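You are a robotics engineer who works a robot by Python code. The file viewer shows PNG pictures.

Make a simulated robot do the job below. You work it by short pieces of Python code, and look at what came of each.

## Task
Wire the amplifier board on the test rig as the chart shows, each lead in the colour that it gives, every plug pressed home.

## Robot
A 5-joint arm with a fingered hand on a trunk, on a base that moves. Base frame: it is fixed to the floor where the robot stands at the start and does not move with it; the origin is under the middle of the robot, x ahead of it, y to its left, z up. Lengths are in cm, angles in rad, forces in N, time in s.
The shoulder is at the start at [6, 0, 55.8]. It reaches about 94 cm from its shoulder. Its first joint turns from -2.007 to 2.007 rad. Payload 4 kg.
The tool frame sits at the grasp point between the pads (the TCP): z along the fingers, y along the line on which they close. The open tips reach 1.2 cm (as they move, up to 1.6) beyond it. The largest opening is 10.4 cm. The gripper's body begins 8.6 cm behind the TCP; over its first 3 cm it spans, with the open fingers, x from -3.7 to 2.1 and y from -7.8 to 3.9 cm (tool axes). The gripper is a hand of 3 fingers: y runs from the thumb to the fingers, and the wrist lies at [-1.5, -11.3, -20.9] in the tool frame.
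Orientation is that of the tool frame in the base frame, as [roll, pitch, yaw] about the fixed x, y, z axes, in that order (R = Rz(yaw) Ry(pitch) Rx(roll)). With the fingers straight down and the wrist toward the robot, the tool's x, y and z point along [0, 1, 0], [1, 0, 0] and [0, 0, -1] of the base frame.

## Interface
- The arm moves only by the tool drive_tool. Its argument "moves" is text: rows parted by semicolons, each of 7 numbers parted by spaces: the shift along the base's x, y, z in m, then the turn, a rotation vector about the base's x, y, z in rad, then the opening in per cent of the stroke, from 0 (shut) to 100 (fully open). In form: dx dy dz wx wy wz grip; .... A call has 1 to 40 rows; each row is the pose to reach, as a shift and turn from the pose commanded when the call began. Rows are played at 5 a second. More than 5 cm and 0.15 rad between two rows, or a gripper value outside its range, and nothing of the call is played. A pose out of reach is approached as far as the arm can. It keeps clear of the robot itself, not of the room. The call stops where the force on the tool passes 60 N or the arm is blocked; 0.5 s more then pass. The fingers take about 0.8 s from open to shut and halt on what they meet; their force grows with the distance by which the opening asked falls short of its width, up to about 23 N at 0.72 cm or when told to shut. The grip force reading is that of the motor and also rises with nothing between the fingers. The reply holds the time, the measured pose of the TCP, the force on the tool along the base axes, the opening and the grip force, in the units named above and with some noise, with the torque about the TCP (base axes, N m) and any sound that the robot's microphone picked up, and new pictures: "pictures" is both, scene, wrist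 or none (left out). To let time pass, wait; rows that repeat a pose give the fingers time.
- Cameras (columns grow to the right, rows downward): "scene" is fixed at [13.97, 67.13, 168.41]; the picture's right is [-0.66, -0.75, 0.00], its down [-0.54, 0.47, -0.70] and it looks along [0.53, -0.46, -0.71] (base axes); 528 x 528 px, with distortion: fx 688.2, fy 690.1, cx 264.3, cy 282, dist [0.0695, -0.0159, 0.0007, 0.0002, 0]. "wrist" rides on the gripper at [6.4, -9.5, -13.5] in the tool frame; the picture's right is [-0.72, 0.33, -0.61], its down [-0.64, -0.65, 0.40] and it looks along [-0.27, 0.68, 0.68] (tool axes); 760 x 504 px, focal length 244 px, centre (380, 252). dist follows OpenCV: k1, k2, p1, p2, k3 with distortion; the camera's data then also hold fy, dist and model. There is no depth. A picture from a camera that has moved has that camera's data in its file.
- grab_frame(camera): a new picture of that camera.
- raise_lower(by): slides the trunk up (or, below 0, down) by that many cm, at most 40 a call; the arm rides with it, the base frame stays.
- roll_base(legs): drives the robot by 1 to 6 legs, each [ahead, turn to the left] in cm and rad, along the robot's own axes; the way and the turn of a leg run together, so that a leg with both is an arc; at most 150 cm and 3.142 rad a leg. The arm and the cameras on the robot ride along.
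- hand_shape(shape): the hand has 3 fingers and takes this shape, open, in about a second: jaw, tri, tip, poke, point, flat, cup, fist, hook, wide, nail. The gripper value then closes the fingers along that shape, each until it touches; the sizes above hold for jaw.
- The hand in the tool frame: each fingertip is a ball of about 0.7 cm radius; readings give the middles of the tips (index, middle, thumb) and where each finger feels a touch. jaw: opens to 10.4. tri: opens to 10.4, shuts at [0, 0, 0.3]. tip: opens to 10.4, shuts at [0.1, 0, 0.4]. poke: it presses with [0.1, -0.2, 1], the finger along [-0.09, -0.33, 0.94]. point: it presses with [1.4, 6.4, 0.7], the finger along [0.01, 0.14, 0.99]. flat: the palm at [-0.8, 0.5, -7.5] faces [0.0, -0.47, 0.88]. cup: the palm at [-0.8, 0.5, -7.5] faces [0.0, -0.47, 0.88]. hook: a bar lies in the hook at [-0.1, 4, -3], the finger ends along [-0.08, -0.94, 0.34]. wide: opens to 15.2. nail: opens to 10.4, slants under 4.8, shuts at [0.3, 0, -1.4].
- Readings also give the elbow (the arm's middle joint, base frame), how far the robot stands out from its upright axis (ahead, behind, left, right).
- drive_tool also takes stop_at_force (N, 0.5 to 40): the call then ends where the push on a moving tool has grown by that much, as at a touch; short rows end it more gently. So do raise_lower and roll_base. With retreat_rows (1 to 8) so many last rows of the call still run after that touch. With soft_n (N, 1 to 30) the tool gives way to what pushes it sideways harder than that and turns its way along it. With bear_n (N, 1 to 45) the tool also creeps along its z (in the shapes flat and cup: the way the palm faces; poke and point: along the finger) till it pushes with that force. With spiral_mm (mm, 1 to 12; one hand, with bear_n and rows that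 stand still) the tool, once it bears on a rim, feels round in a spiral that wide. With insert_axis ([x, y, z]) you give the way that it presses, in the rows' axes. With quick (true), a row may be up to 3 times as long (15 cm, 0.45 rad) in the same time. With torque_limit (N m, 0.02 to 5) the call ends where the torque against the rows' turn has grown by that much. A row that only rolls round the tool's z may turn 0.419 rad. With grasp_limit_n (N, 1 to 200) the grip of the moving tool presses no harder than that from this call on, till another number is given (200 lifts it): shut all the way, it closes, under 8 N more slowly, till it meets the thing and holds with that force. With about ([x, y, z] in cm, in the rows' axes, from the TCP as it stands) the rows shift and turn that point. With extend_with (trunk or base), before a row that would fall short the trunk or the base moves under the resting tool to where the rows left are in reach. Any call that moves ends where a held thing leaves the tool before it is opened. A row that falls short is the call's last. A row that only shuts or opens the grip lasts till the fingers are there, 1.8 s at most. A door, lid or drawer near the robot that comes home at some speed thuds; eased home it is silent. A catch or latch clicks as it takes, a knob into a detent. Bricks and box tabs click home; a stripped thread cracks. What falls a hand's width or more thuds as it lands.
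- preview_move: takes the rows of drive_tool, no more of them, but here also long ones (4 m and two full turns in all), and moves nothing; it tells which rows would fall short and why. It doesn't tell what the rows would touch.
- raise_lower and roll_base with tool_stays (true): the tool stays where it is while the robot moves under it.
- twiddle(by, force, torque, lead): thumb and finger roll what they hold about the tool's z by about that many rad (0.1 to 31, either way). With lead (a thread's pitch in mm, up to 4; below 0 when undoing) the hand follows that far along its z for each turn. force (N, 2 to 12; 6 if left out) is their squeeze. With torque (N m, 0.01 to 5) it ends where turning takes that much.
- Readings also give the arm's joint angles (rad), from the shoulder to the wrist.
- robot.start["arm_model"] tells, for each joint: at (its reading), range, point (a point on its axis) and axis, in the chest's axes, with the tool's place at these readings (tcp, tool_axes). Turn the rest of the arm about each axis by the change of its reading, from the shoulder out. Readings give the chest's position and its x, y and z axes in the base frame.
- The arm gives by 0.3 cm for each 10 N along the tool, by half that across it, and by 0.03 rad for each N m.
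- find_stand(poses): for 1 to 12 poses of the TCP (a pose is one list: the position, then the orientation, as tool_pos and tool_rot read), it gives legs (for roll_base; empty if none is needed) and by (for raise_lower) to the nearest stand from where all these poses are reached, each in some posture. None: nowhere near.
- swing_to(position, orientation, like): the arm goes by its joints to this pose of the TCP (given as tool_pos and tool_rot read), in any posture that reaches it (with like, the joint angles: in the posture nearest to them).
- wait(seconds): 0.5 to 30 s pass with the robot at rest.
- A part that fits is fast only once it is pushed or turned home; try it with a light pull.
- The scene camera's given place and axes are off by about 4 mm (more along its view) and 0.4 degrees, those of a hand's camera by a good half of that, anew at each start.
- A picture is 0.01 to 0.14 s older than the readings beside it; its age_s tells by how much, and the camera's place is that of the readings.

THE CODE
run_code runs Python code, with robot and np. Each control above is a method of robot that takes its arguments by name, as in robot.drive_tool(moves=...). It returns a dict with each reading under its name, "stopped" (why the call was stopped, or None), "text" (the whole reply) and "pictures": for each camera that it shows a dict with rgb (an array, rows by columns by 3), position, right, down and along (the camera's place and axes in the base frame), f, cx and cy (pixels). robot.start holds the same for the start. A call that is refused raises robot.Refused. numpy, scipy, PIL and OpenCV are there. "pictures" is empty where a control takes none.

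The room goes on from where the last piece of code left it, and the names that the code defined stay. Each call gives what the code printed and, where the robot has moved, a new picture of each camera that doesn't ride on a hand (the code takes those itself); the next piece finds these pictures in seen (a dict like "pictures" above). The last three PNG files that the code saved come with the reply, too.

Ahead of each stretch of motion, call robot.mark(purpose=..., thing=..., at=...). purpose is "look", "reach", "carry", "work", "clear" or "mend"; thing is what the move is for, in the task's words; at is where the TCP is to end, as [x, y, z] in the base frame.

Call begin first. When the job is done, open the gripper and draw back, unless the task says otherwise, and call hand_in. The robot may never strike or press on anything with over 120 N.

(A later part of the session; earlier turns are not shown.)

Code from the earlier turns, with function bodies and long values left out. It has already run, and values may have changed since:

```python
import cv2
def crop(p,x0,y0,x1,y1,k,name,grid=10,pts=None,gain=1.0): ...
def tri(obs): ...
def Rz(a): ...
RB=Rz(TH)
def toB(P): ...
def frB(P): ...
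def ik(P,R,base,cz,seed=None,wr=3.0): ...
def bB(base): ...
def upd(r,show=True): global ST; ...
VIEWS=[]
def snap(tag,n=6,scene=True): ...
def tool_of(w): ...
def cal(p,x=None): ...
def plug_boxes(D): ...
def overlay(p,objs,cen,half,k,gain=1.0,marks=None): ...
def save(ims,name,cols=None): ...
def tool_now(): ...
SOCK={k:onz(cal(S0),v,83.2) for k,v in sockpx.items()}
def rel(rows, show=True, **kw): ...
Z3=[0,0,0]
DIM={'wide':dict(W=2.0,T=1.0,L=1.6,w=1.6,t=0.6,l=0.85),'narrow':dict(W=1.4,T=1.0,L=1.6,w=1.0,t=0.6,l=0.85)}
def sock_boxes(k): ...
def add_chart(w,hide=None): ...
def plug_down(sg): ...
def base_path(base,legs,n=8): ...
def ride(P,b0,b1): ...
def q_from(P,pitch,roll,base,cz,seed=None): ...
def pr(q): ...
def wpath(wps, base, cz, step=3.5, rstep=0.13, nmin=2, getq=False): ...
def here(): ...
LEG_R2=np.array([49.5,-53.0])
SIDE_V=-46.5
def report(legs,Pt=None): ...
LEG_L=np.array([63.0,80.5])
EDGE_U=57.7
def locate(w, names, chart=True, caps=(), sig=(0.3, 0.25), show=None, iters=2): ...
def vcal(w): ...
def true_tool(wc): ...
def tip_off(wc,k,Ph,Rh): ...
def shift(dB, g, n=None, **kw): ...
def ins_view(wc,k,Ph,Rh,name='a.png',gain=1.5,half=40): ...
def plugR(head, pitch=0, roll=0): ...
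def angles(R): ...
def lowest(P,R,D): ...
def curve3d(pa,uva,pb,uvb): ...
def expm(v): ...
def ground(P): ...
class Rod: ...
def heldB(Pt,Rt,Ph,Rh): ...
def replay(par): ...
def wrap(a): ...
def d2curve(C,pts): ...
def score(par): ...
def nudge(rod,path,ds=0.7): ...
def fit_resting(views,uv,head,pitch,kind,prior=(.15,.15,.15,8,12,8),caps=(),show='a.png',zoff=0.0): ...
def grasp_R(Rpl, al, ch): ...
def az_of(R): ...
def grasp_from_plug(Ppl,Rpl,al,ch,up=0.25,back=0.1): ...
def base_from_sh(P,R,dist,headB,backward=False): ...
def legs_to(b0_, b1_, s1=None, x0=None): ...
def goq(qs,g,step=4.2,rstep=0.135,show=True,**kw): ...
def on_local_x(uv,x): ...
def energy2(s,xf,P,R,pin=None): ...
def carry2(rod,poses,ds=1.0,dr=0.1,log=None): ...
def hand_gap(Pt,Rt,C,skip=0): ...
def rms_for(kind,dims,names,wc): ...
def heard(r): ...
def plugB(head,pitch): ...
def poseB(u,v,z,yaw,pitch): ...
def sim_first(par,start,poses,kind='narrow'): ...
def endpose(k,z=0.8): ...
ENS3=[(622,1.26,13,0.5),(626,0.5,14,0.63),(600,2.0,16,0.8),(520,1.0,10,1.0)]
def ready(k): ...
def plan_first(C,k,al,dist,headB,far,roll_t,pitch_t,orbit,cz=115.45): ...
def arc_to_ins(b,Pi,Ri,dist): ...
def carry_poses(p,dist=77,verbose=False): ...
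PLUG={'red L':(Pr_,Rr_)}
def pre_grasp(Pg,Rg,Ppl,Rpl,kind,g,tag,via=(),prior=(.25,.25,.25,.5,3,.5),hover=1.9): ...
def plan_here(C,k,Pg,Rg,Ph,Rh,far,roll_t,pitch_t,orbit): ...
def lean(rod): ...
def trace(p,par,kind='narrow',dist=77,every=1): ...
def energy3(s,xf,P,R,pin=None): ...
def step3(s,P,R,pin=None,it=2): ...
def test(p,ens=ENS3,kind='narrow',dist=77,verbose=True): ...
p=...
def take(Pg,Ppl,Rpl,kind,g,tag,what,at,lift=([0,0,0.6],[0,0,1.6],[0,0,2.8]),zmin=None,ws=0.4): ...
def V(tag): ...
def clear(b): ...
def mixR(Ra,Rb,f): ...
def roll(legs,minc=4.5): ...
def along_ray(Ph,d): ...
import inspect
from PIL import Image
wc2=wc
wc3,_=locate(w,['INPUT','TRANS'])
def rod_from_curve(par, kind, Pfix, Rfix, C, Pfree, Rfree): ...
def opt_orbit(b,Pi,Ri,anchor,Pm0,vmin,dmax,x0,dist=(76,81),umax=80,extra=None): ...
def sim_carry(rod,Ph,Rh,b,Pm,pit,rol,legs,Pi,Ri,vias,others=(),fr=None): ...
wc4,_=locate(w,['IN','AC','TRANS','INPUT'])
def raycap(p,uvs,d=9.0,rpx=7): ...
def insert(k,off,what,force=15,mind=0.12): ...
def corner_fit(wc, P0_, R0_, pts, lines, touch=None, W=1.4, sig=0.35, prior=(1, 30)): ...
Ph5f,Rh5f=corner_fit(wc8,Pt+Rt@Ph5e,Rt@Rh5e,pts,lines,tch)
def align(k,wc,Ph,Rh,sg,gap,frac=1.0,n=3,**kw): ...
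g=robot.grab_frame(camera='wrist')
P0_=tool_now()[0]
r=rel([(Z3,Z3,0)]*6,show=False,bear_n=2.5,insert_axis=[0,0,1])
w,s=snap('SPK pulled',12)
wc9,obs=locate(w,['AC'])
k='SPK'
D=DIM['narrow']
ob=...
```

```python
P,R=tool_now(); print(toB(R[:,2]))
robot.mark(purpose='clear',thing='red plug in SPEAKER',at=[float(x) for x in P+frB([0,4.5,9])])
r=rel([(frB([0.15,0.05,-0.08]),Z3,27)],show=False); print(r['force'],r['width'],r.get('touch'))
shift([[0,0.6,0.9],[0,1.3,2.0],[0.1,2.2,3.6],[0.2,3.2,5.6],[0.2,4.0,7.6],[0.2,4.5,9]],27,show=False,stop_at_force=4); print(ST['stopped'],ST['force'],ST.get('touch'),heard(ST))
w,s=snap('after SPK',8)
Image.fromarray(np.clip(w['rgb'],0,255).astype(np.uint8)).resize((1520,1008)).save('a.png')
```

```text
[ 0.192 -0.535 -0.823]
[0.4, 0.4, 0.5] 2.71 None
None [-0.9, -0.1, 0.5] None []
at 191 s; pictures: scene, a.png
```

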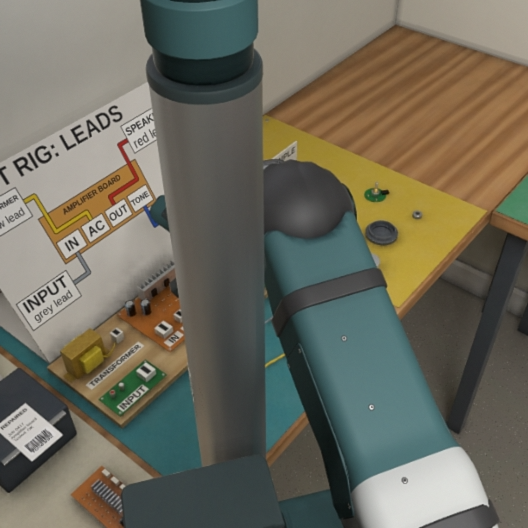

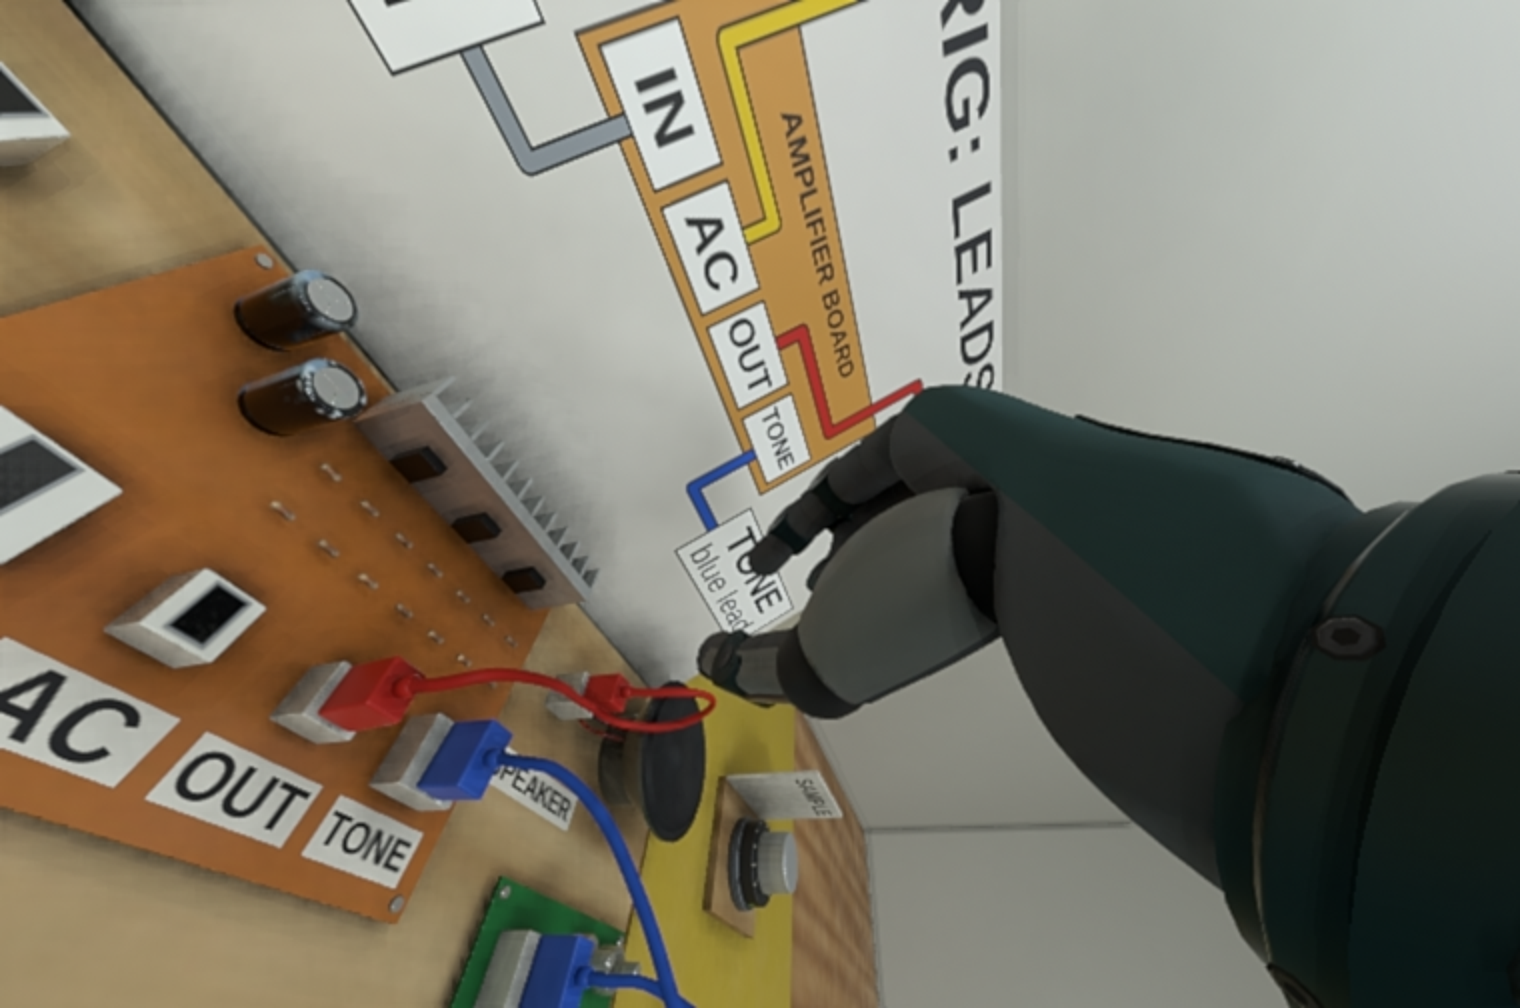

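```python
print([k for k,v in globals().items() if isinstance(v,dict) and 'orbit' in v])
for k,v in list(globals().items()):
    if isinstance(v,dict) and 'orbit' in v: print(k,{a:(np.round(b_,2).tolist() if a not in('orbit',) else b_) for a,b_ in v.items() if a in('far','roll_t','pitch_t','orbit','C')},bB(v['b']))
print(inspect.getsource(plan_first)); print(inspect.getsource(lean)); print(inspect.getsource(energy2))
print({k:(toB(v[0]).round(2).tolist(),angles(v[1]).round(1).tolist()) for k,v in PLUG.items()})
print([v[0]['tag'] for v in VIEWS])
```

```text
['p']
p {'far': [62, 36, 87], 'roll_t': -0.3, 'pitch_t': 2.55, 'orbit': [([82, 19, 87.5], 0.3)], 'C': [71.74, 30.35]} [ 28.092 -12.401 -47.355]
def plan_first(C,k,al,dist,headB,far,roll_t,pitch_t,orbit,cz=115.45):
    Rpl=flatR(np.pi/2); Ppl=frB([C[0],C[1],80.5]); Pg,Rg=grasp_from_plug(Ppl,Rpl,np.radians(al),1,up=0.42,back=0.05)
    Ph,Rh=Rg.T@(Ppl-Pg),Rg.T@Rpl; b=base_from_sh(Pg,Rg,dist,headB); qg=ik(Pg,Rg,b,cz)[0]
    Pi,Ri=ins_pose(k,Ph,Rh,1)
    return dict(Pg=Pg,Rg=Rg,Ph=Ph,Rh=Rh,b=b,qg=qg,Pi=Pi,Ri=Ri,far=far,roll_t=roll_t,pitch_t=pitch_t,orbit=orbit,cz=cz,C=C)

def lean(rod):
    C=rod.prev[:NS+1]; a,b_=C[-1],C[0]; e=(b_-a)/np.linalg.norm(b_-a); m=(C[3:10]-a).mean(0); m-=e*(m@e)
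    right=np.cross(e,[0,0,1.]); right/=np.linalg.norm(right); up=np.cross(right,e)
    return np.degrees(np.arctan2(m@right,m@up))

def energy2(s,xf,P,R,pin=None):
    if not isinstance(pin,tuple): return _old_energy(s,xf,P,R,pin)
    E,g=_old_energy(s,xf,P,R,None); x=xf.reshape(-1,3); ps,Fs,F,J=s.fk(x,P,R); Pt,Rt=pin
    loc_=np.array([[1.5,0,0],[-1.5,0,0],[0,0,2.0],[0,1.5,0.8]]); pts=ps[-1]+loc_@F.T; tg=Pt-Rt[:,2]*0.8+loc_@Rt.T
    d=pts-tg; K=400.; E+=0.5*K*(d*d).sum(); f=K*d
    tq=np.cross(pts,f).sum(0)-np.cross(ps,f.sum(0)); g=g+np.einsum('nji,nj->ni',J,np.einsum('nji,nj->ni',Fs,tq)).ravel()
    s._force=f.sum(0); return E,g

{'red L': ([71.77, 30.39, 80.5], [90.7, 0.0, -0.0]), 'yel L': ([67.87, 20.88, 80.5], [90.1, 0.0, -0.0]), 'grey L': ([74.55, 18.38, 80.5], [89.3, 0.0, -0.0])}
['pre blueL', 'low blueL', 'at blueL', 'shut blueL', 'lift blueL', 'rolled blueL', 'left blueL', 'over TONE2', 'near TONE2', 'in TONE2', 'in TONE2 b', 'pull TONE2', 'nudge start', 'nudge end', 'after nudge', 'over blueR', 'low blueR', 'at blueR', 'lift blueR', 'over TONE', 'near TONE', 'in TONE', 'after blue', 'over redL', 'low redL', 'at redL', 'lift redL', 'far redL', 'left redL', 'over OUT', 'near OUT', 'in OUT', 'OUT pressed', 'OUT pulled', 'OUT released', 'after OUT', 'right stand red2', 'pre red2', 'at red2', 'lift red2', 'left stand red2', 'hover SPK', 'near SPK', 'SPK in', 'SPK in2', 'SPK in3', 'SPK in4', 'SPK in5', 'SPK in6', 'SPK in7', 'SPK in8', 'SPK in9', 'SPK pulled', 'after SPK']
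at 191 s; pictures: none, as the robot has not moved
```

```python
def up(p,k=1.0): 
    a=np.clip(p['rgb'],0,255).astype(np.uint8); return cv2.resize(a,None,fx=k,fy=k,interpolation=cv2.INTER_CUBIC)
ims=[]
for t in ['lift redL','far redL','left redL','over OUT']:
    w_,s_=V(t); ims.append(crop(s_,100,230,400,500,2.5,None,grid=50)); print(t,toB(tool_of(w_)[0]))
Image.fromarray(np.vstack([np.hstack(ims[:2]),np.hstack(ims[2:])])).save('a.png')
ims=[up(V(t)[0]) for t in ['far redL','left redL','over OUT','near OUT']]
Image.fromarray(np.vstack([np.hstack(ims[:2]),np.hstack(ims[2:])])).save('b.png')
```

```text
lift redL [71.796 30.074 83.688]
far redL [64.381 38.246 88.201]
left redL [78.159 24.194 88.216]
over OUT [85.288 10.323 85.961]
at 191 s; pictures: a.png, b.png
```

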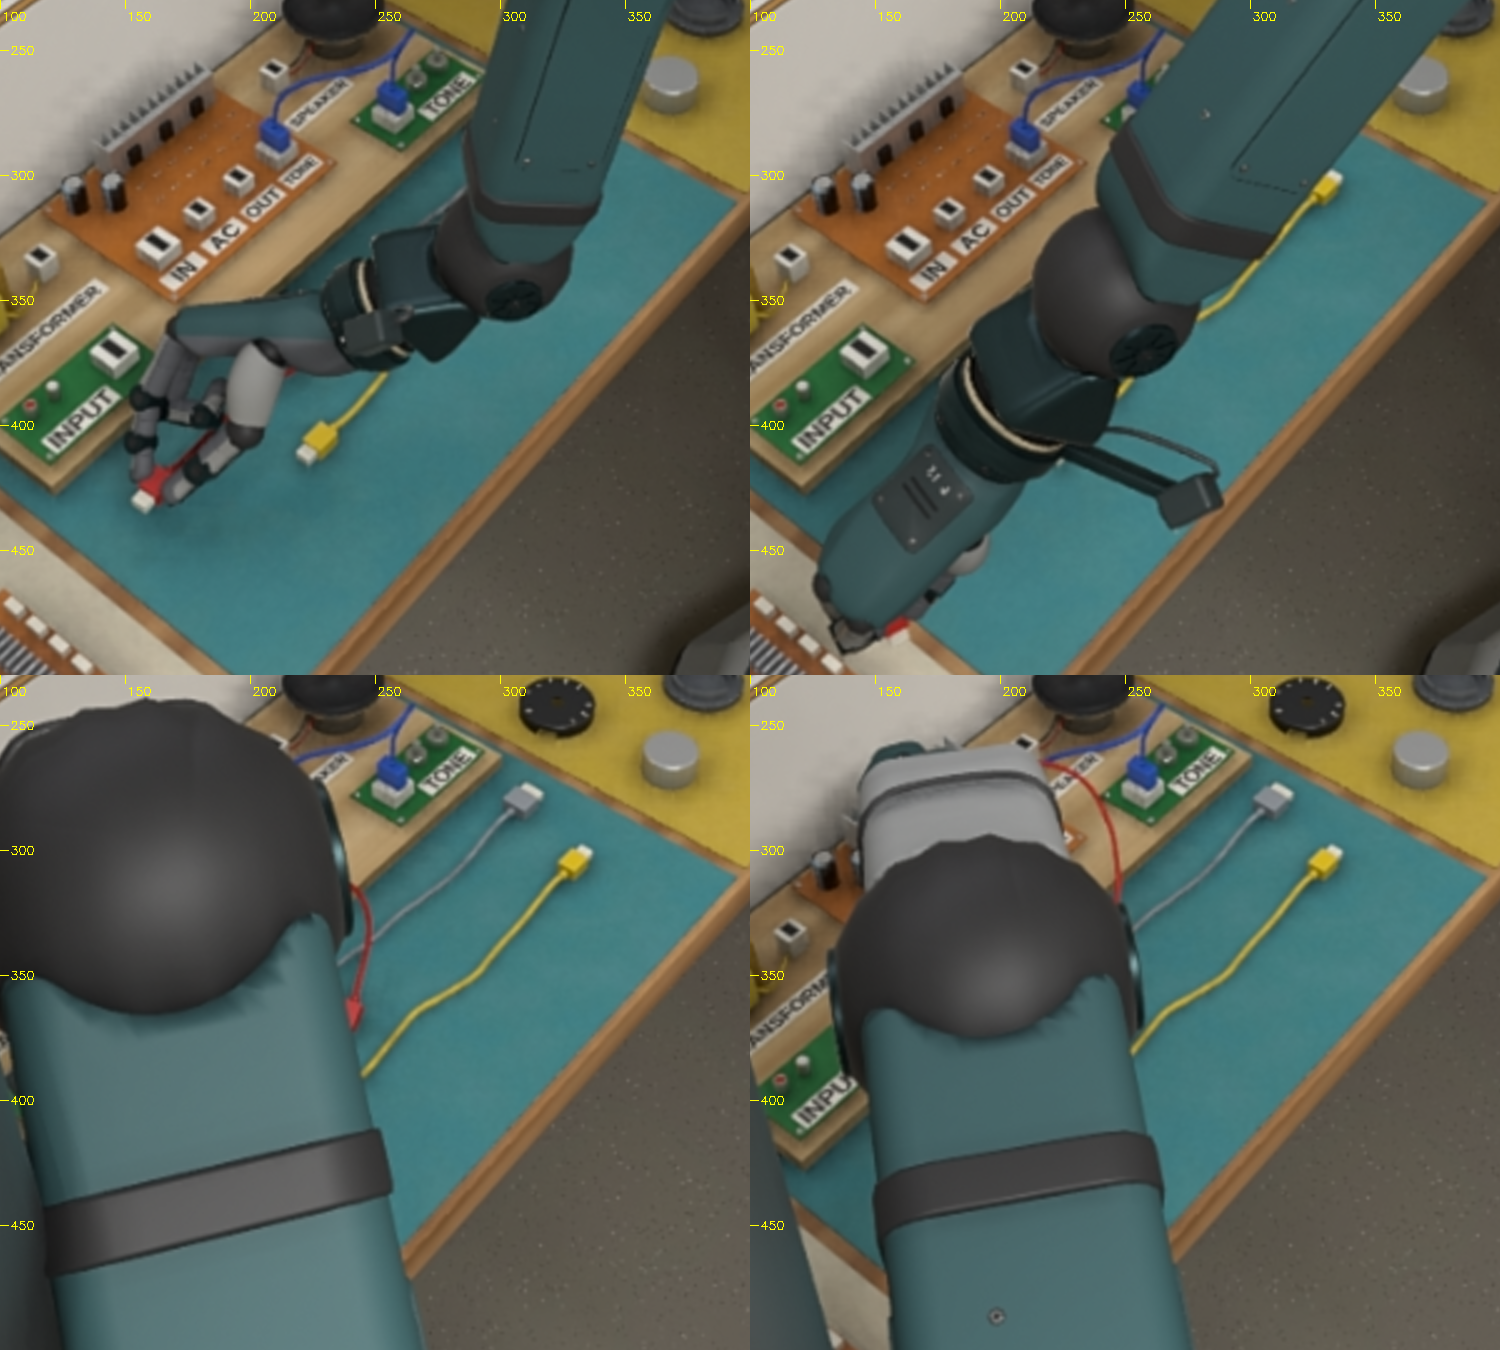

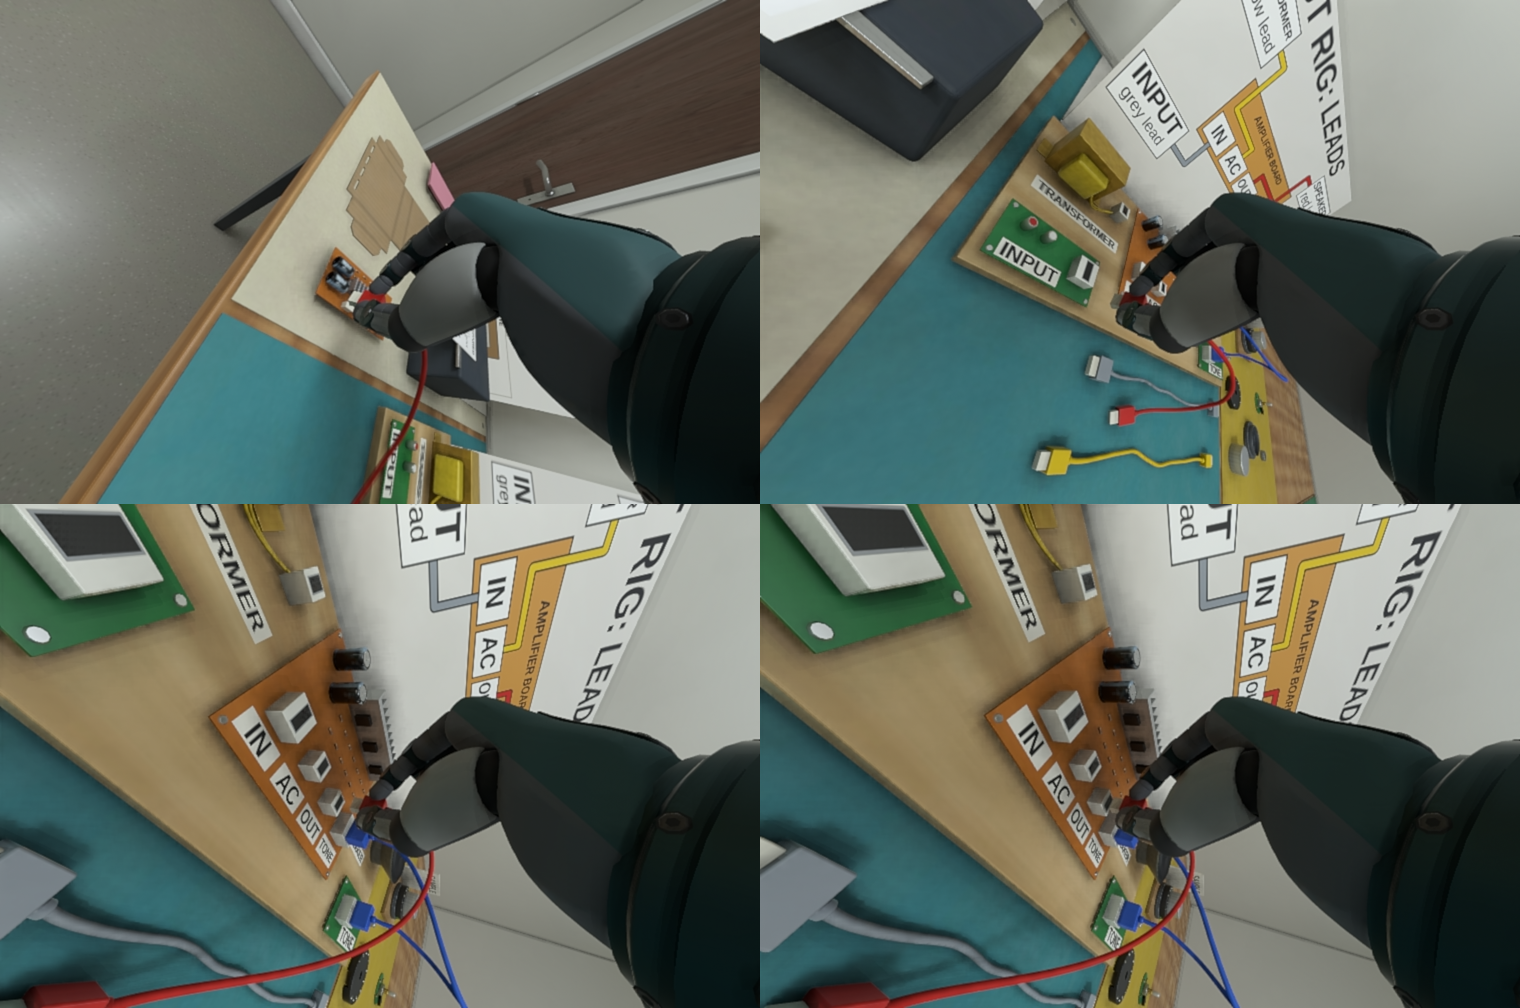

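```python
import time
def carry_poses2(p,verbose=False):
    b,cz=p['b'],p['cz']; h=(p['Pg'],)+pr(p['qg'])
    ps1=wpath([h,(p['Pg']+[0,0,2.8],)+h[1:]],b,cz)+wpath([(p['Pg']+[0,0,2.8],)+h[1:]]+[(frB(x[0]),x[1],x[2]) for x in p['pre']],b,cz)
    pit,rol=p['pre'][-1][1:]
    bp=base_path(b,p['legs'],6); be=bp[-1]
    ps2=[(ride(ps1[-1][0],b,x),Rz(x[2]-b[2])@ps1[-1][1]) for x in bp[1:]]
    qi=ik(p['Pi'],p['Ri'],be,cz)[0]; a1,r1=pr(qi)
    W=[(ps2[-1][0],pit,rol)]+[(frB(P),pit+(a1-pit)*f,rol+(r1-rol)*f) for P,f in p['orbit']]+[(p['Pi']+[0,0,1.3],a1,r1)]
    ps3=wpath(W,be,cz)+[(p['Pi']-[0,0,0.85],p['Ri'])]
    if verbose: print('pick base',bB(b),p['qg'].round(2),'end',bB(be),qi.round(2),'clear',np.min([clear(x) for x in bp],0),'tool path',[toB(x[0])[:2].round(1).tolist() for x in ps2[1::2]],'far q1',q_from(frB(p['pre'][-1][0]),pit,rol,b,cz)[0].round(2))
    return [[heldB(*x,p['Ph'],p['Rh']) for x in ps] for ps in (ps1,ps2,ps3)]
def test2(p,ens,kind='narrow',verbose=True):
    st=carry_poses2(p,verbose); out=[]
    for par in ens:
        rod=Rod(par,kind); rod.step(*poseB(*p['C'],80.5,0,0)); txt=[]; tr=[]
        for poses in st[:2]+[st[2]+st[2][-1:]*3]:
            for x in poses: rod.run([x]); tr.append(np.r_[rod.free()[0],rod.free()[1]])
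            f=rod.free(); txt.append('%s %s'%(f[0].round(1),f[1].round()))
        rod.tr=np.array(tr); out.append(rod); print('   ',' | '.join(txt),'mid',rod.prev[6].round(1))
    return out
pr_=dict(p); pr_['pre']=[([64.5,38,88],2.42,-0.45)]; pr_['legs']=[[-68,-1.21],[-19,-0.46]]; pr_['orbit']=[([82.5,18.5,88],0.4)]
t0=time.time(); rods=test2(pr_,ENS3); print(time.time()-t0)
wl=V('left redL')[0]; wcl,_=locate(wl,['INPUT','TRANS'])
_=fit_resting([(wcl,1)],(366,415),95,10,'narrow',show='a.png')
```

```text
pick base [ 28.092 -12.401 -47.355] [-1.63  1.09  1.89 -0.87  1.11] end [  31.287   65.363 -143.039] [-1.8   1.22  1.11 -0.1  -0.94] clear [ 5.232 28.399  5.64  16.398] tool path [[69.7, 38.9], [74.9, 37.8], [79.2, 34.6], [79.3, 31.1], [78.8, 27.6], [77.8, 24.1]] far q1 -1.87
    [72.5 18.  80.8] [-87.  18.   3.] | [73.7 14.2 80.9] [ 137.   22. -152.] | [74.2 14.2 80.8] [ 76.  15. -15.] mid [76.8  5.6 88. ]
    [72.1 17.7 80.7] [-87.  18.   2.] | [73.3 14.1 81. ] [ 140.   21. -147.] | [73.3 13.9 80.8] [ 86.  10. -82.] mid [77.1  5.  87.4]
    [71.8 17.4 80.7] [-86.  16.   6.] | [73.4 14.1 80.9] [ 148.   15. -147.] | [74.2 14.2 80.7] [ 78.  11. -15.] mid [76.9  5.4 87.6]
    [71.8 17.3 80.7] [-86.  15.   2.] | [73.4 14.3 80.8] [ 149.   12. -148.] | [74.1 14.4 80.7] [ 83.   5. -33.] mid [77.1  4.8 86.7]
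12.373669147491455
view shift (bench) [ 0.117 -0.051 -0.059] turn [ 0.24  -0.026 -0.047] res {'s_INPUT': [0.0, -0.0], 's_TRANS': [0.0, -0.1], 'c_RIG': [-0.0, -0.1], 'c_yl': [-0.1, -0.0], 'c_red': [0.0, 0.1], 'c_amp': [0.0, 0.0], 'c_IN': [0.1, 0.1], 'c_AC': [0.1, 0.1], 'c_inp': [-0.1, -0.0], 'c_grey': [0.0, -0.1]}
[71.314 13.768 80.61 ] [104.054   6.338   2.092] lowest 80.0 sd [0.017 0.058 0.057 0.627 0.353 0.807] [19.7]
at 191 s; pictures: a.png
```

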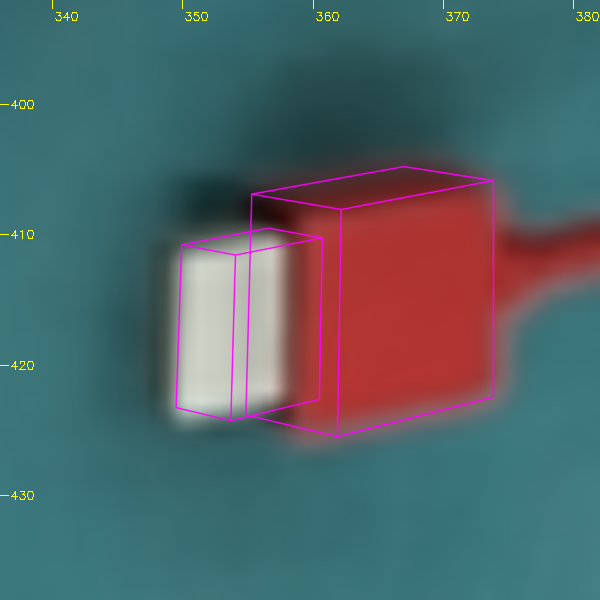

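```python
def mk(C,k,al,far,pit,rol,orbit,s1=-68,dist=80,hd=-143,pd=61,ph=-47):
    p=plan_first(C,k,al,pd,ph,far,rol,pit,orbit); p['pre']=[(far,pit,rol)]
    bb=base_from_sh(p['Pi'],p['Ri'],dist,hd); p['legs']=legs_to(p['b'],bb,s1,[-1.2,-20,-0.4]); return p
E2=[ENS3[0],ENS3[2]]
for far in ([64.5,38,88],[61,38,88],[64,35,88],[67,36,88],[66,41,88]):
    p_=mk([67.87,20.88],'AC',49,far,2.42,-0.45,[([82.5,20.5,88],0.4)]); print(far,np.round(p_['legs'],2).tolist()); test2(p_,E2)
```

```text
[64.5, 38, 88] [[-68.0, -1.12], [-35.28, -0.55]]
pick base [ 23.495 -20.771 -47.   ] [-1.61  1.08  1.9  -0.86  1.09] end [  32.344   70.338 -143.   ] [-1.78  1.22  1.12 -0.12 -0.97] clear [ 4.175 19.95   2.797 11.913] tool path [[71.1, 38.0], [77.2, 35.6], [82.1, 31.2], [84.0, 28.9], [85.5, 26.3], [86.5, 23.4]] far q1 -1.86
    [71.1 17.7 80.7] [-93.  17.   3.] | [72.4 14.9 80.9] [149.  15. -77.] | [71.8 14.4 80.9] [101.  18. -21.] mid [78.   7.5 88.2]
    [69.9 17.  80.7] [-93.  16.   6.] | [71.4 14.8 80.9] [155.  14. -58.] | [71.2 14.4 80.8] [106.  16. -13.] mid [77.9  7.5 87.9]
[61, 38, 88] [[-68.0, -1.12], [-35.28, -0.55]]
pick base [ 23.495 -20.771 -47.   ] [-1.61  1.08  1.9  -0.86  1.09] end [  32.344   70.338 -143.   ] [-1.78  1.22  1.12 -0.12 -0.97] clear [ 4.175 19.95   2.797 11.913] tool path [[67.8, 39.3], [74.7, 38.0], [80.6, 34.3], [83.1, 32.3], [85.2, 29.7], [86.9, 26.9]] far q1 -1.91
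    [69.4 18.2 80.7] [-87.  17.   3.] | [71.1 16.3 81. ] [168.  20. -29.] | [70.4 15.  80.7] [107.  18.  -4.] mid [77.3  8.3 88. ]
    [68.3 17.5 80.7] [-87.  16.   5.] | [70.1 16.2 80.8] [178.  18. -13.] | [69.8 14.9 80.7] [113.  15.  -2.] mid [77.2  8.2 87.6]
[64, 35, 88] [[-68.0, -1.12], [-35.28, -0.55]]
pick base [ 23.495 -20.771 -47.   ] [-1.61  1.08  1.9  -0.86  1.09] end [  32.344   70.338 -143.   ] [-1.78  1.22  1.12 -0.12 -0.97] clear [ 4.175 19.95   2.797 11.913] tool path [[69.5, 35.4], [74.8, 33.8], [79.2, 30.3], [81.0, 28.6], [82.5, 26.5], [83.6, 24.2]] far q1 -1.85
    [70.5 14.6 80.7] [-93.  17.   3.] | [72.  12.  80.9] [164.  17. -84.] | [71.4 11.4 81. ] [117.  19. -34.] mid [79.3  6.2 88.3]
    [69.4 14.  80.7] [-92.  16.   5.] | [71.  11.9 80.9] [169.  15. -73.] | [70.7 11.4 80.9] [121.  17. -22.] mid [79.   6.3 88. ]
[67, 36, 88] [[-68.0, -1.12], [-35.28, -0.55]]
pick base [ 23.495 -20.771 -47.   ] [-1.61  1.08  1.9  -0.86  1.09] end [  32.344   70.338 -143.   ] [-1.78  1.22  1.12 -0.12 -0.97] clear [ 4.175 19.95   2.797 11.913] tool path [[72.7, 35.2], [77.7, 32.5], [81.4, 28.1], [82.7, 25.9], [83.7, 23.6], [84.3, 21.1]] far q1 -1.82
    [72.  15.3 80.7] [-98.  17.   3.] | [73.  12.3 80.8] [143.  13. -92.] | [72.5 11.9 80.9] [111.  15. -57.] mid [79.7  5.9 88. ]
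    [70.7 14.8 80.7] [-98.  16.   6.] | [72.  12.2 80.8] [150.  10. -89.] | [71.9 12.2 80.9] [113.  14. -40.] mid [79.4  6.1 87.7]
[66, 41, 88] [[-68.0, -1.12], [-35.28, -0.55]]
pick base [ 23.495 -20.771 -47.   ] [-1.61  1.08  1.9  -0.86  1.09] end [  32.344   70.338 -143.   ] [-1.78  1.22  1.12 -0.12 -0.97] clear [ 4.175 19.95   2.797 11.913] tool path [[73.6, 40.3], [80.4, 36.8], [85.4, 31.1], [87.3, 28.2], [88.6, 25.0], [89.3, 21.6]] far q1 -1.87
    [72.1 20.6 80.7] [-95.  17.   3.] | [73.4 17.9 80.9] [135.  15. -54.] | [72.7 17.3 80.7] [87. 17. -6.] mid [76.9  9.1 88.1]
    [70.8 20.  80.7] [-95.  16.   6.] | [72.3 17.7 80.9] [142.  14. -35.] | [72.  17.1 80.6] [93. 14. -4.] mid [76.9  8.9 87.7]
at 191 s; pictures: none, as the robot has not moved
```

```python
print(LEG_L,LEG_R2,EDGE_U,SIDE_V)
for k,al in (('AC',48),('AC',51),('IN',48),('IN',51),('TRANS',60),('INPUT',60)):
    p_=plan_first([67.87,20.88],k,al,61,-47,[64,40,88],-0.45,2.42,[])
    for dist in (80,82,83.5):
        txt=''
        for hd in (-145,-135,-125):
            bb=base_from_sh(p_['Pi'],p_['Ri'],dist,hd); q,e,er=ik(p_['Pi'],p_['Ri'],bb,115.45)
            txt+=' | %s c=%s q3=%.2f e=%.1f'%(bB(bb)[:2].round(1),clear(bb)[[0,2]].round(1),q[2],e)
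        print(k,al,dist,txt)
```

```text
[63.  80.5] [ 49.5 -53. ] 57.7 -46.5
AC 48 80  | [33.  70.8] c=[3.6 2. ] q3=1.13 e=0.0 | [32.3 71.6] c=[4.3 2.5] q3=1.13 e=0.0 | [31.5 72.3] c=[5.8 3. ] q3=1.13 e=0.0
AC 48 82  | [31.5 72.1] c=[5.1 3.1] q3=0.99 e=0.0 | [30.8 72.9] c=[5.8 3.6] q3=0.99 e=0.0 | [30.  73.6] c=[7.3 4.2] q3=0.99 e=0.0
AC 48 83.5  | [30.4 73.1] c=[6.2 4. ] q3=0.87 e=0.0 | [29.7 73.9] c=[6.9 4.4] q3=0.87 e=0.0 | [28.9 74.6] c=[8.4 5.1] q3=0.87 e=0.0
AC 51 80  | [31.4 68.8] c=[5.2 4.2] q3=1.11 e=0.0 | [30.7 69.6] c=[5.9 4.6] q3=1.11 e=0.0 | [29.9 70.3] c=[7.4 5.1] q3=1.11 e=0.0
AC 51 82  | [29.9 70.1] c=[6.7 5.2] q3=0.97 e=0.0 | [29.2 70.9] c=[7.4 5.6] q3=0.97 e=0.0 | [28.4 71.6] c=[8.9 6.2] q3=0.97 e=0.0
AC 51 83.5  | [28.7 71.1] c=[7.8 6.1] q3=0.84 e=0.0 | [28.  71.9] c=[8.6 6.5] q3=0.84 e=0.0 | [27.2 72.5] c=[10.1  7.1] q3=0.84 e=0.0
IN 48 80  | [33.  74.6] c=[3.6 1.1] q3=1.13 e=0.0 | [32.3 75.4] c=[4.3 1.6] q3=1.13 e=0.0 | [31.5 76.1] c=[5.8 2.3] q3=1.13 e=0.0
IN 48 82  | [31.5 75.9] c=[5.1 2.3] q3=0.99 e=0.0 | [30.8 76.7] c=[5.8 2.9] q3=0.99 e=0.0 | [30.  77.4] c=[7.3 3.6] q3=0.99 e=0.0
IN 48 83.5  | [30.4 76.9] c=[6.2 3.3] q3=0.87 e=0.0 | [29.7 77.7] c=[6.9 3.9] q3=0.87 e=0.0 | [28.9 78.4] c=[8.4 4.7] q3=0.87 e=0.0
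IN 51 80  | [31.4 72.6] c=[5.1 3.1] q3=1.11 e=0.0 | [30.7 73.4] c=[5.9 3.5] q3=1.11 e=0.0 | [29.9 74.1] c=[7.4 4.2] q3=1.11 e=0.0
IN 51 82  | [29.9 73.9] c=[6.7 4.3] q3=0.97 e=0.0 | [29.2 74.7] c=[7.4 4.8] q3=0.97 e=0.0 | [28.4 75.4] c=[8.9 5.5] q3=0.97 e=0.0
IN 51 83.5  | [28.7 74.9] c=[7.8 5.2] q3=0.84 e=0.0 | [28.1 75.7] c=[8.6 5.8] q3=0.84 e=0.0 | [27.3 76.3] c=[10.1  6.5] q3=0.84 e=0.0
TRANS 60 80  | [31.4 70.7] c=[5.2 3.6] q3=1.03 e=0.0 | [30.7 71.5] c=[6.  4.1] q3=1.03 e=0.0 | [29.9 72.1] c=[7.5 4.7] q3=1.03 e=0.0
TRANS 60 82  | [29.7 71.8] c=[6.9 4.9] q3=0.87 e=0.0 | [29.  72.6] c=[7.6 5.4] q3=0.87 e=0.0 | [28.2 73.2] c=[9.1 6. ] q3=0.87 e=0.0
TRANS 60 83.5  | [28.4 72.6] c=[8.1 6. ] q3=0.73 e=0.0 | [27.8 73.4] c=[8.9 6.4] q3=0.73 e=0.0 | [27.  74.1] c=[10.4  7.1] q3=0.73 e=0.0
INPUT 60 80  | [22.2 72.9] c=[14.4 12. ] q3=1.03 e=0.0 | [21.5 73.7] c=[15.1 12.5] q3=1.03 e=0.0 | [20.7 74.4] c=[16.6 13.2] q3=1.03 e=0.0
INPUT 60 82  | [20.5 74. ] c=[16.  13.5] q3=0.87 e=0.0 | [19.8 74.8] c=[16.8 14. ] q3=0.87 e=0.0 | [19.  75.5] c=[18.3 14.7] q3=0.87 e=0.0
INPUT 60 83.5  | [19.3 74.9] c=[17.3 14.6] q3=0.73 e=0.0 | [18.6 75.7] c=[18.  15.2] q3=0.73 e=0.0 | [17.8 76.3] c=[19.6 15.9] q3=0.73 e=0.0
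at 191 s; pictures: none, as the robot has not moved
```

```python
for far,s1 in (([61,41,88],-75),([62,43,88],-75),([59,42,88],-75),([63,39.5,88],-75),([62,41,88],-85)):
    p_=mk([67.87,20.88],'AC',50,far,2.42,-0.45,[([82.5,21,88],0.4)],s1=s1,dist=83.5,hd=-138,pd=62,ph=-42); print(far,np.round(p_['legs'],2).tolist()); test2(p_,E2)
```

```text
[61, 41, 88] [[-75.0, -1.29], [-32.63, -0.39]]
pick base [ 22.75  -22.183 -42.   ] [-1.53  1.1   1.87 -0.86  1.1 ] end [  28.82    72.352 -138.   ] [-1.7   1.34  0.85  0.04 -0.95] clear [ 7.718 17.444  5.637 11.307] tool path [[69.4, 39.5], [76.3, 34.6], [80.7, 27.2], [83.0, 27.7], [85.3, 27.9], [87.7, 27.7]] far q1 -1.84
    [69.5 21.3 80.8] [-86.  18.   3.] | [71.3 19.3 81. ] [158.  20. -41.] | [70.5 18.3 80.7] [98. 16.  1.] mid [76.2 10.2 87.7]
    [68.4 20.6 80.7] [-87.  16.   7.] | [70.3 19.4 80.9] [165.  18. -20.] | [70.  18.4 80.6] [103.  14.   2.] mid [76.2 10.2 87.3]
[62, 43, 88] [[-75.0, -1.29], [-32.63, -0.39]]
pick base [ 22.75  -22.183 -42.   ] [-1.53  1.1   1.87 -0.86  1.1 ] end [  28.82    72.352 -138.   ] [-1.7   1.34  0.85  0.04 -0.95] clear [ 7.718 17.444  5.637 11.307] tool path [[71.1, 40.9], [78.5, 35.1], [82.9, 26.8], [85.1, 27.0], [87.3, 26.9], [89.5, 26.5]] far q1 -1.84
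    [70.2 23.2 80.8] [-88.  18.   3.] | [72.  21.3 80.9] [149.  19. -27.] | [71.2 20.5 80.7] [92. 16.  3.] mid [75.8 11.6 87.6]
    [68.9 22.5 80.7] [-88.  16.   7.] | [71.  21.3 80.7] [157.  18.  -6.] | [70.5 20.3 80.6] [98. 13.  3.] mid [75.8 11.3 87.1]
[59, 42, 88] [[-75.0, -1.29], [-32.63, -0.39]]
pick base [ 22.75  -22.183 -42.   ] [-1.53  1.1   1.87 -0.86  1.1 ] end [  28.82    72.352 -138.   ] [-1.7   1.34  0.85  0.04 -0.95] clear [ 7.718 17.444  5.637 11.307] tool path [[68.0, 41.2], [75.8, 36.8], [81.1, 29.4], [83.6, 29.8], [86.3, 29.9], [88.9, 29.6]] far q1 -1.87
    [68.5 22.7 80.8] [-83.  18.   3.] | [70.5 21.3 80.8] [171.  19.  -3.] | [69.6 19.8 80.8] [103.  19.   6.] mid [75.8 11.6 87.6]
    [67.4 21.9 80.7] [-83.  16.   6.] | [69.5 21.1 80.7] [178.  16.   1.] | [69.1 19.7 80.7] [107.  15.  11.] mid [75.8 11.4 87.3]
[63, 39.5, 88] [[-75.0, -1.29], [-32.63, -0.39]]
pick base [ 22.75  -22.183 -42.   ] [-1.53  1.1   1.87 -0.86  1.1 ] end [  28.82    72.352 -138.   ] [-1.7   1.34  0.85  0.04 -0.95] clear [ 7.718 17.444  5.637 11.307] tool path [[70.6, 37.3], [76.5, 32.1], [79.8, 24.9], [81.8, 25.5], [83.9, 25.8], [86.0, 25.9]] far q1 -1.81
    [70.4 19.5 80.8] [-90.  18.   3.] | [72.1 16.7 80.9] [151.  16. -77.] | [71.4 16.1 80.7] [98. 18. -5.] mid [77.1  8.6 88.1]
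    [69.2 18.8 80.7] [-90.  16.   7.] | [71.  16.9 80.9] [156.  15. -59.] | [70.8 16.5 80.6] [102.  14.  -2.] mid [76.9  8.8 87.6]
[62, 41, 88] [[-85.0, -1.44], [-23.0, -0.23]]
pick base [ 22.75  -22.183 -42.   ] [-1.53  1.1   1.87 -0.86  1.1 ] end [  28.82    72.352 -138.   ] [-1.7   1.34  0.85  0.04 -0.95] clear [ 7.718 17.444  5.637 11.307] tool path [[71.0, 38.9], [78.0, 32.9], [81.4, 24.3], [83.4, 25.3], [85.4, 26.1], [87.6, 26.7]] far q1 -1.83
    [70.  21.2 80.8] [-88.  18.   3.] | [71.8 18.7 81. ] [152.  18. -53.] | [71.  18.  80.7] [96. 16. -0.] mid [76.4  9.8 87.7]
    [68.8 20.4 80.7] [-88.  16.   7.] | [70.7 19.  80.9] [157.  17. -32.] | [70.5 18.3 80.6] [101.  14.   1.] mid [76.3 10.  87.4]
at 191 s; pictures: none, as the robot has not moved
```

```python
wa=V('after OUT')[0]; 
for nm,a,b_ in (('trafo top front right',(279,172),(116,188.5)),('top back right',(298,161),None)):
    if b_: t=tri([(wc2,a),(wc4,b_)]); print(nm,toB(t[0]),np.round(t[1],1).tolist())
t=tri([(wc2,(279,172)),(wc4,(103,220))]); print(toB(t[0]),np.round(t[1],1).tolist())
t=tri([(wc2,(298,161)),(wc4,(116,188.5))]); print(toB(t[0]),np.round(t[1],1).tolist())
for far,s1,pd,hd in (([61,44,88.5],-75,58,-142),([61,44,88.5],-85,56,-142),([62,45,88.5],-80,56,-145)):
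    p_=mk([67.87,20.88],'AC',50,far,2.42,-0.45,[([83,21,88],0.4)],s1=s1,dist=83.5,hd=hd,pd=pd,ph=-42); print(far,np.round(p_['legs'],2).tolist()); test2(p_,ENS3)
```

```text
trafo top front right [90.336 26.035 86.268] [[10.9, -3.1], [-1.7, 15.0]]
[89.014 26.22  86.277] [[-0.5, 0.3], [-0.2, -0.7]]
[91.741 26.229 86.124] [[-0.1, 0.1], [-0.0, -0.2]]
[61, 44, 88.5] [[-75.0, -1.26], [-29.21, -0.48]]
pick base [ 25.555 -19.332 -42.   ] [-1.53  1.07  2.   -0.96  1.1 ] end [  29.089   72.031 -142.   ] [-1.77  1.34  0.85  0.04 -0.95] clear [ 7.42  20.296  5.452 11.815] tool path [[69.2, 44.1], [76.8, 40.8], [82.3, 34.7], [83.8, 32.0], [84.8, 29.1], [85.3, 26.1]] far q1 -1.88
    [69.8 24.8 80.8] [-86.  19.   3.] | [71.1 21.8 80.8] [132.  13. -82.] | [70.9 21.8 80.8] [92. 19. 11.] mid [75.7 12.7 87.7]
    [69.1 24.3 80.8] [-87.  19.   2.] | [70.4 21.4 80.8] [137.  13. -88.] | [70.2 21.3 80.7] [98. 18.  3.] mid [75.6 12.5 87.6]
    [68.5 24.  80.8] [-87.  17.   6.] | [70.1 21.5 80.9] [138.  13. -63.] | [70.3 21.5 80.8] [98. 16. 16.] mid [75.6 12.4 87.4]
    [68.4 23.9 80.7] [-87.  16.   2.] | [70.  21.7 80.8] [139.   9. -77.] | [70.4 21.8 80.6] [99. 11.  3.] mid [75.6 12.4 86.7]
[61, 44, 88.5] [[-85.0, -1.43], [-17.26, -0.32]]
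pick base [ 26.957 -17.906 -42.   ] [-1.53  1.06  2.06 -1.01  1.1 ] end [  29.089   72.031 -142.   ] [-1.77  1.34  0.85  0.04 -0.95] clear [ 7.42  21.722  5.452 12.211] tool path [[69.8, 44.7], [77.9, 41.2], [83.5, 34.5], [83.9, 32.3], [84.2, 30.0], [84.1, 27.8]] far q1 -1.88
    [69.8 24.8 80.8] [-86.  19.   3.] | [71.2 21.8 80.8] [135.  13. -87.] | [71.  21.8 80.8] [92. 18.  9.] mid [75.7 12.6 87.7]
    [69.1 24.4 80.8] [-87.  19.   2.] | [70.5 21.5 80.8] [138.  14. -85.] | [70.2 21.3 80.7] [98. 18.  3.] mid [75.6 12.6 87.6]
    [68.6 24.  80.8] [-87.  17.   6.] | [70.1 21.4 80.8] [143.  11. -76.] | [70.4 21.5 80.8] [98. 15. 15.] mid [75.6 12.4 87.3]
    [68.5 23.9 80.7] [-87.  16.   2.] | [70.1 21.5 80.8] [144.   9. -85.] | [70.4 21.7 80.6] [98. 11.  2.] mid [75.6 12.3 86.7]
[62, 45, 88.5] [[-80.0, -1.34], [-22.43, -0.46]]
pick base [ 26.957 -17.906 -42.   ] [-1.53  1.06  2.06 -1.01  1.1 ] end [  29.276   71.779 -145.   ] [-1.82  1.34  0.85  0.04 -0.95] clear [ 7.279 21.722  5.333 12.211] tool path [[70.4, 45.4], [78.2, 42.0], [83.8, 35.7], [84.0, 31.6], [83.7, 27.5], [82.7, 23.5]] far q1 -1.88
    [70.4 25.7 80.8] [-87.  19.   3.] | [71.3 22.4 80.7] [109.   9. -91.] | [71.7 22.6 80.8] [88. 19. 12.] mid [75.6 13.2 87.7]
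    [69.7 25.3 80.8] [-88.  19.   2.] | [70.6 22.  80.8] [114.   9. -92.] | [70.8 22.1 80.7] [94. 18.  3.] mid [75.6 13.  87.6]
    [69.1 24.9 80.8] [-88.  17.   7.] | [70.2 22.  80.7] [117.   7. -88.] | [70.9 22.3 80.8] [94. 16. 19.] mid [75.6 12.9 87.4]
    [69.  24.8 80.7] [-88.  16.   2.] | [70.3 22.1 80.7] [120.   2. -91.] | [70.9 22.5 80.6] [95. 11.  3.] mid [75.6 12.7 86.7]
at 191 s; pictures: none, as the robot has not moved
```

```python
wr,sr=V('right stand red2')
a=crop(wr,185,195,325,295,7,None,gain=2.0); b_=crop(sr,0,355,100,495,5,None,gain=2.0)
Image.fromarray(np.hstack([a,b_])).save('a.png')
_=crop(wl,0,0,320,200,4,'b.png',grid=20,gain=2.0)
```

```text
at 191 s; pictures: a.png, b.png
```

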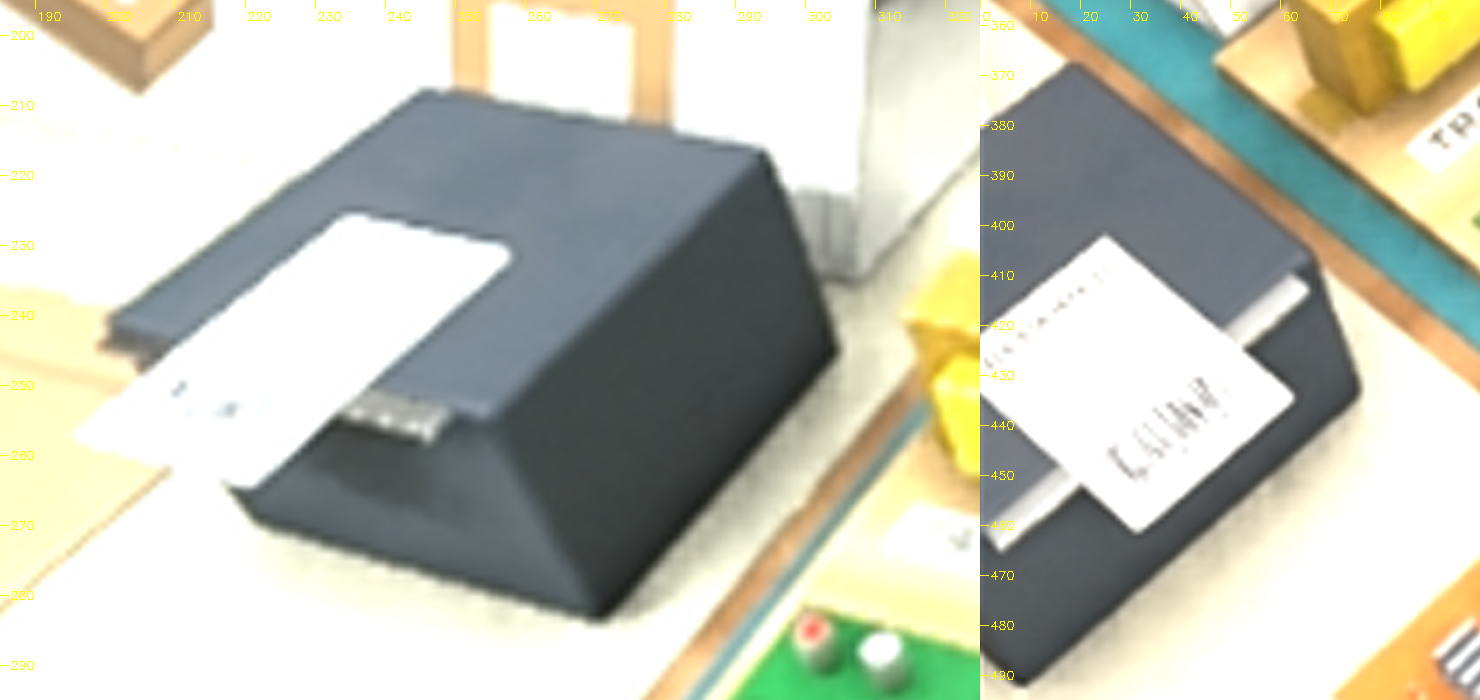

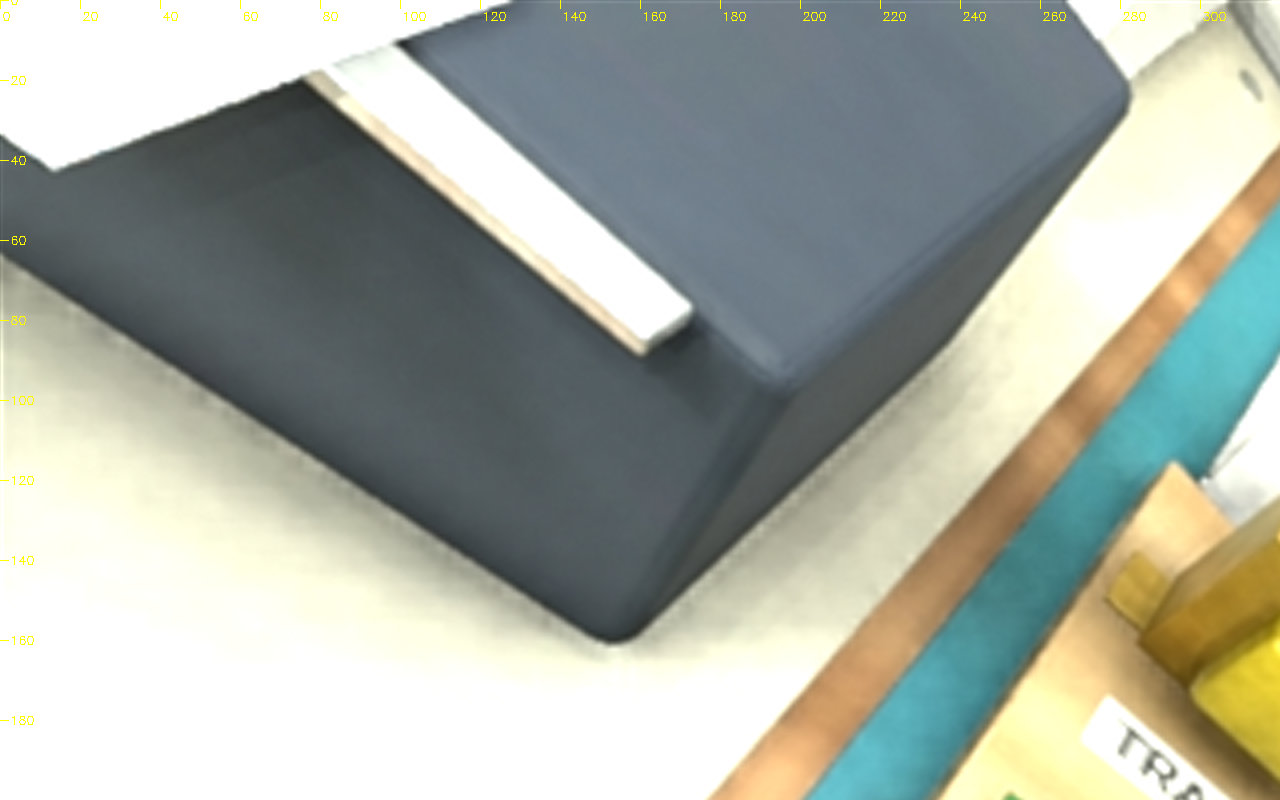

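```python
for nm,a,b_,c in (('top fr',(256,254.5),(66.5,405),(195,96)),('bot fr',(271,283.5),(76,433),(153,160)),('label fr',(220,265),(63,434.5),(13,42)),('label fl',(195,257),(31.5,461.5),None),('top br',(294.5,216.5),(19,367),(282,23))):
    v=[(wc3,a),(cal(sr),b_)]+([(wcl,c)] if c else []); t=tri(v); print(nm,toB(t[0]),np.round(t[1],1).tolist())
```

```text
top fr [82.337 38.061 87.213] [[-0.2, 0.1], [-0.4, 0.0], [1.2, 1.3]]
bot fr [82.237 38.137 80.386] [[-0.0, 0.2], [-0.2, -0.2], [-0.2, 0.0]]
label fr [78.762 41.425 87.508] [[0.1, -0.4], [-0.1, -0.1], [-2.2, 2.1]]
label fl [78.729 46.526 87.587] [[-0.1, 0.4], [-0.3, -0.3]]
top br [92.737 38.138 87.387] [[-0.0, -0.3], [0.0, 0.2], [0.0, 0.6]]
at 191 s; pictures: none, as the robot has not moved
```

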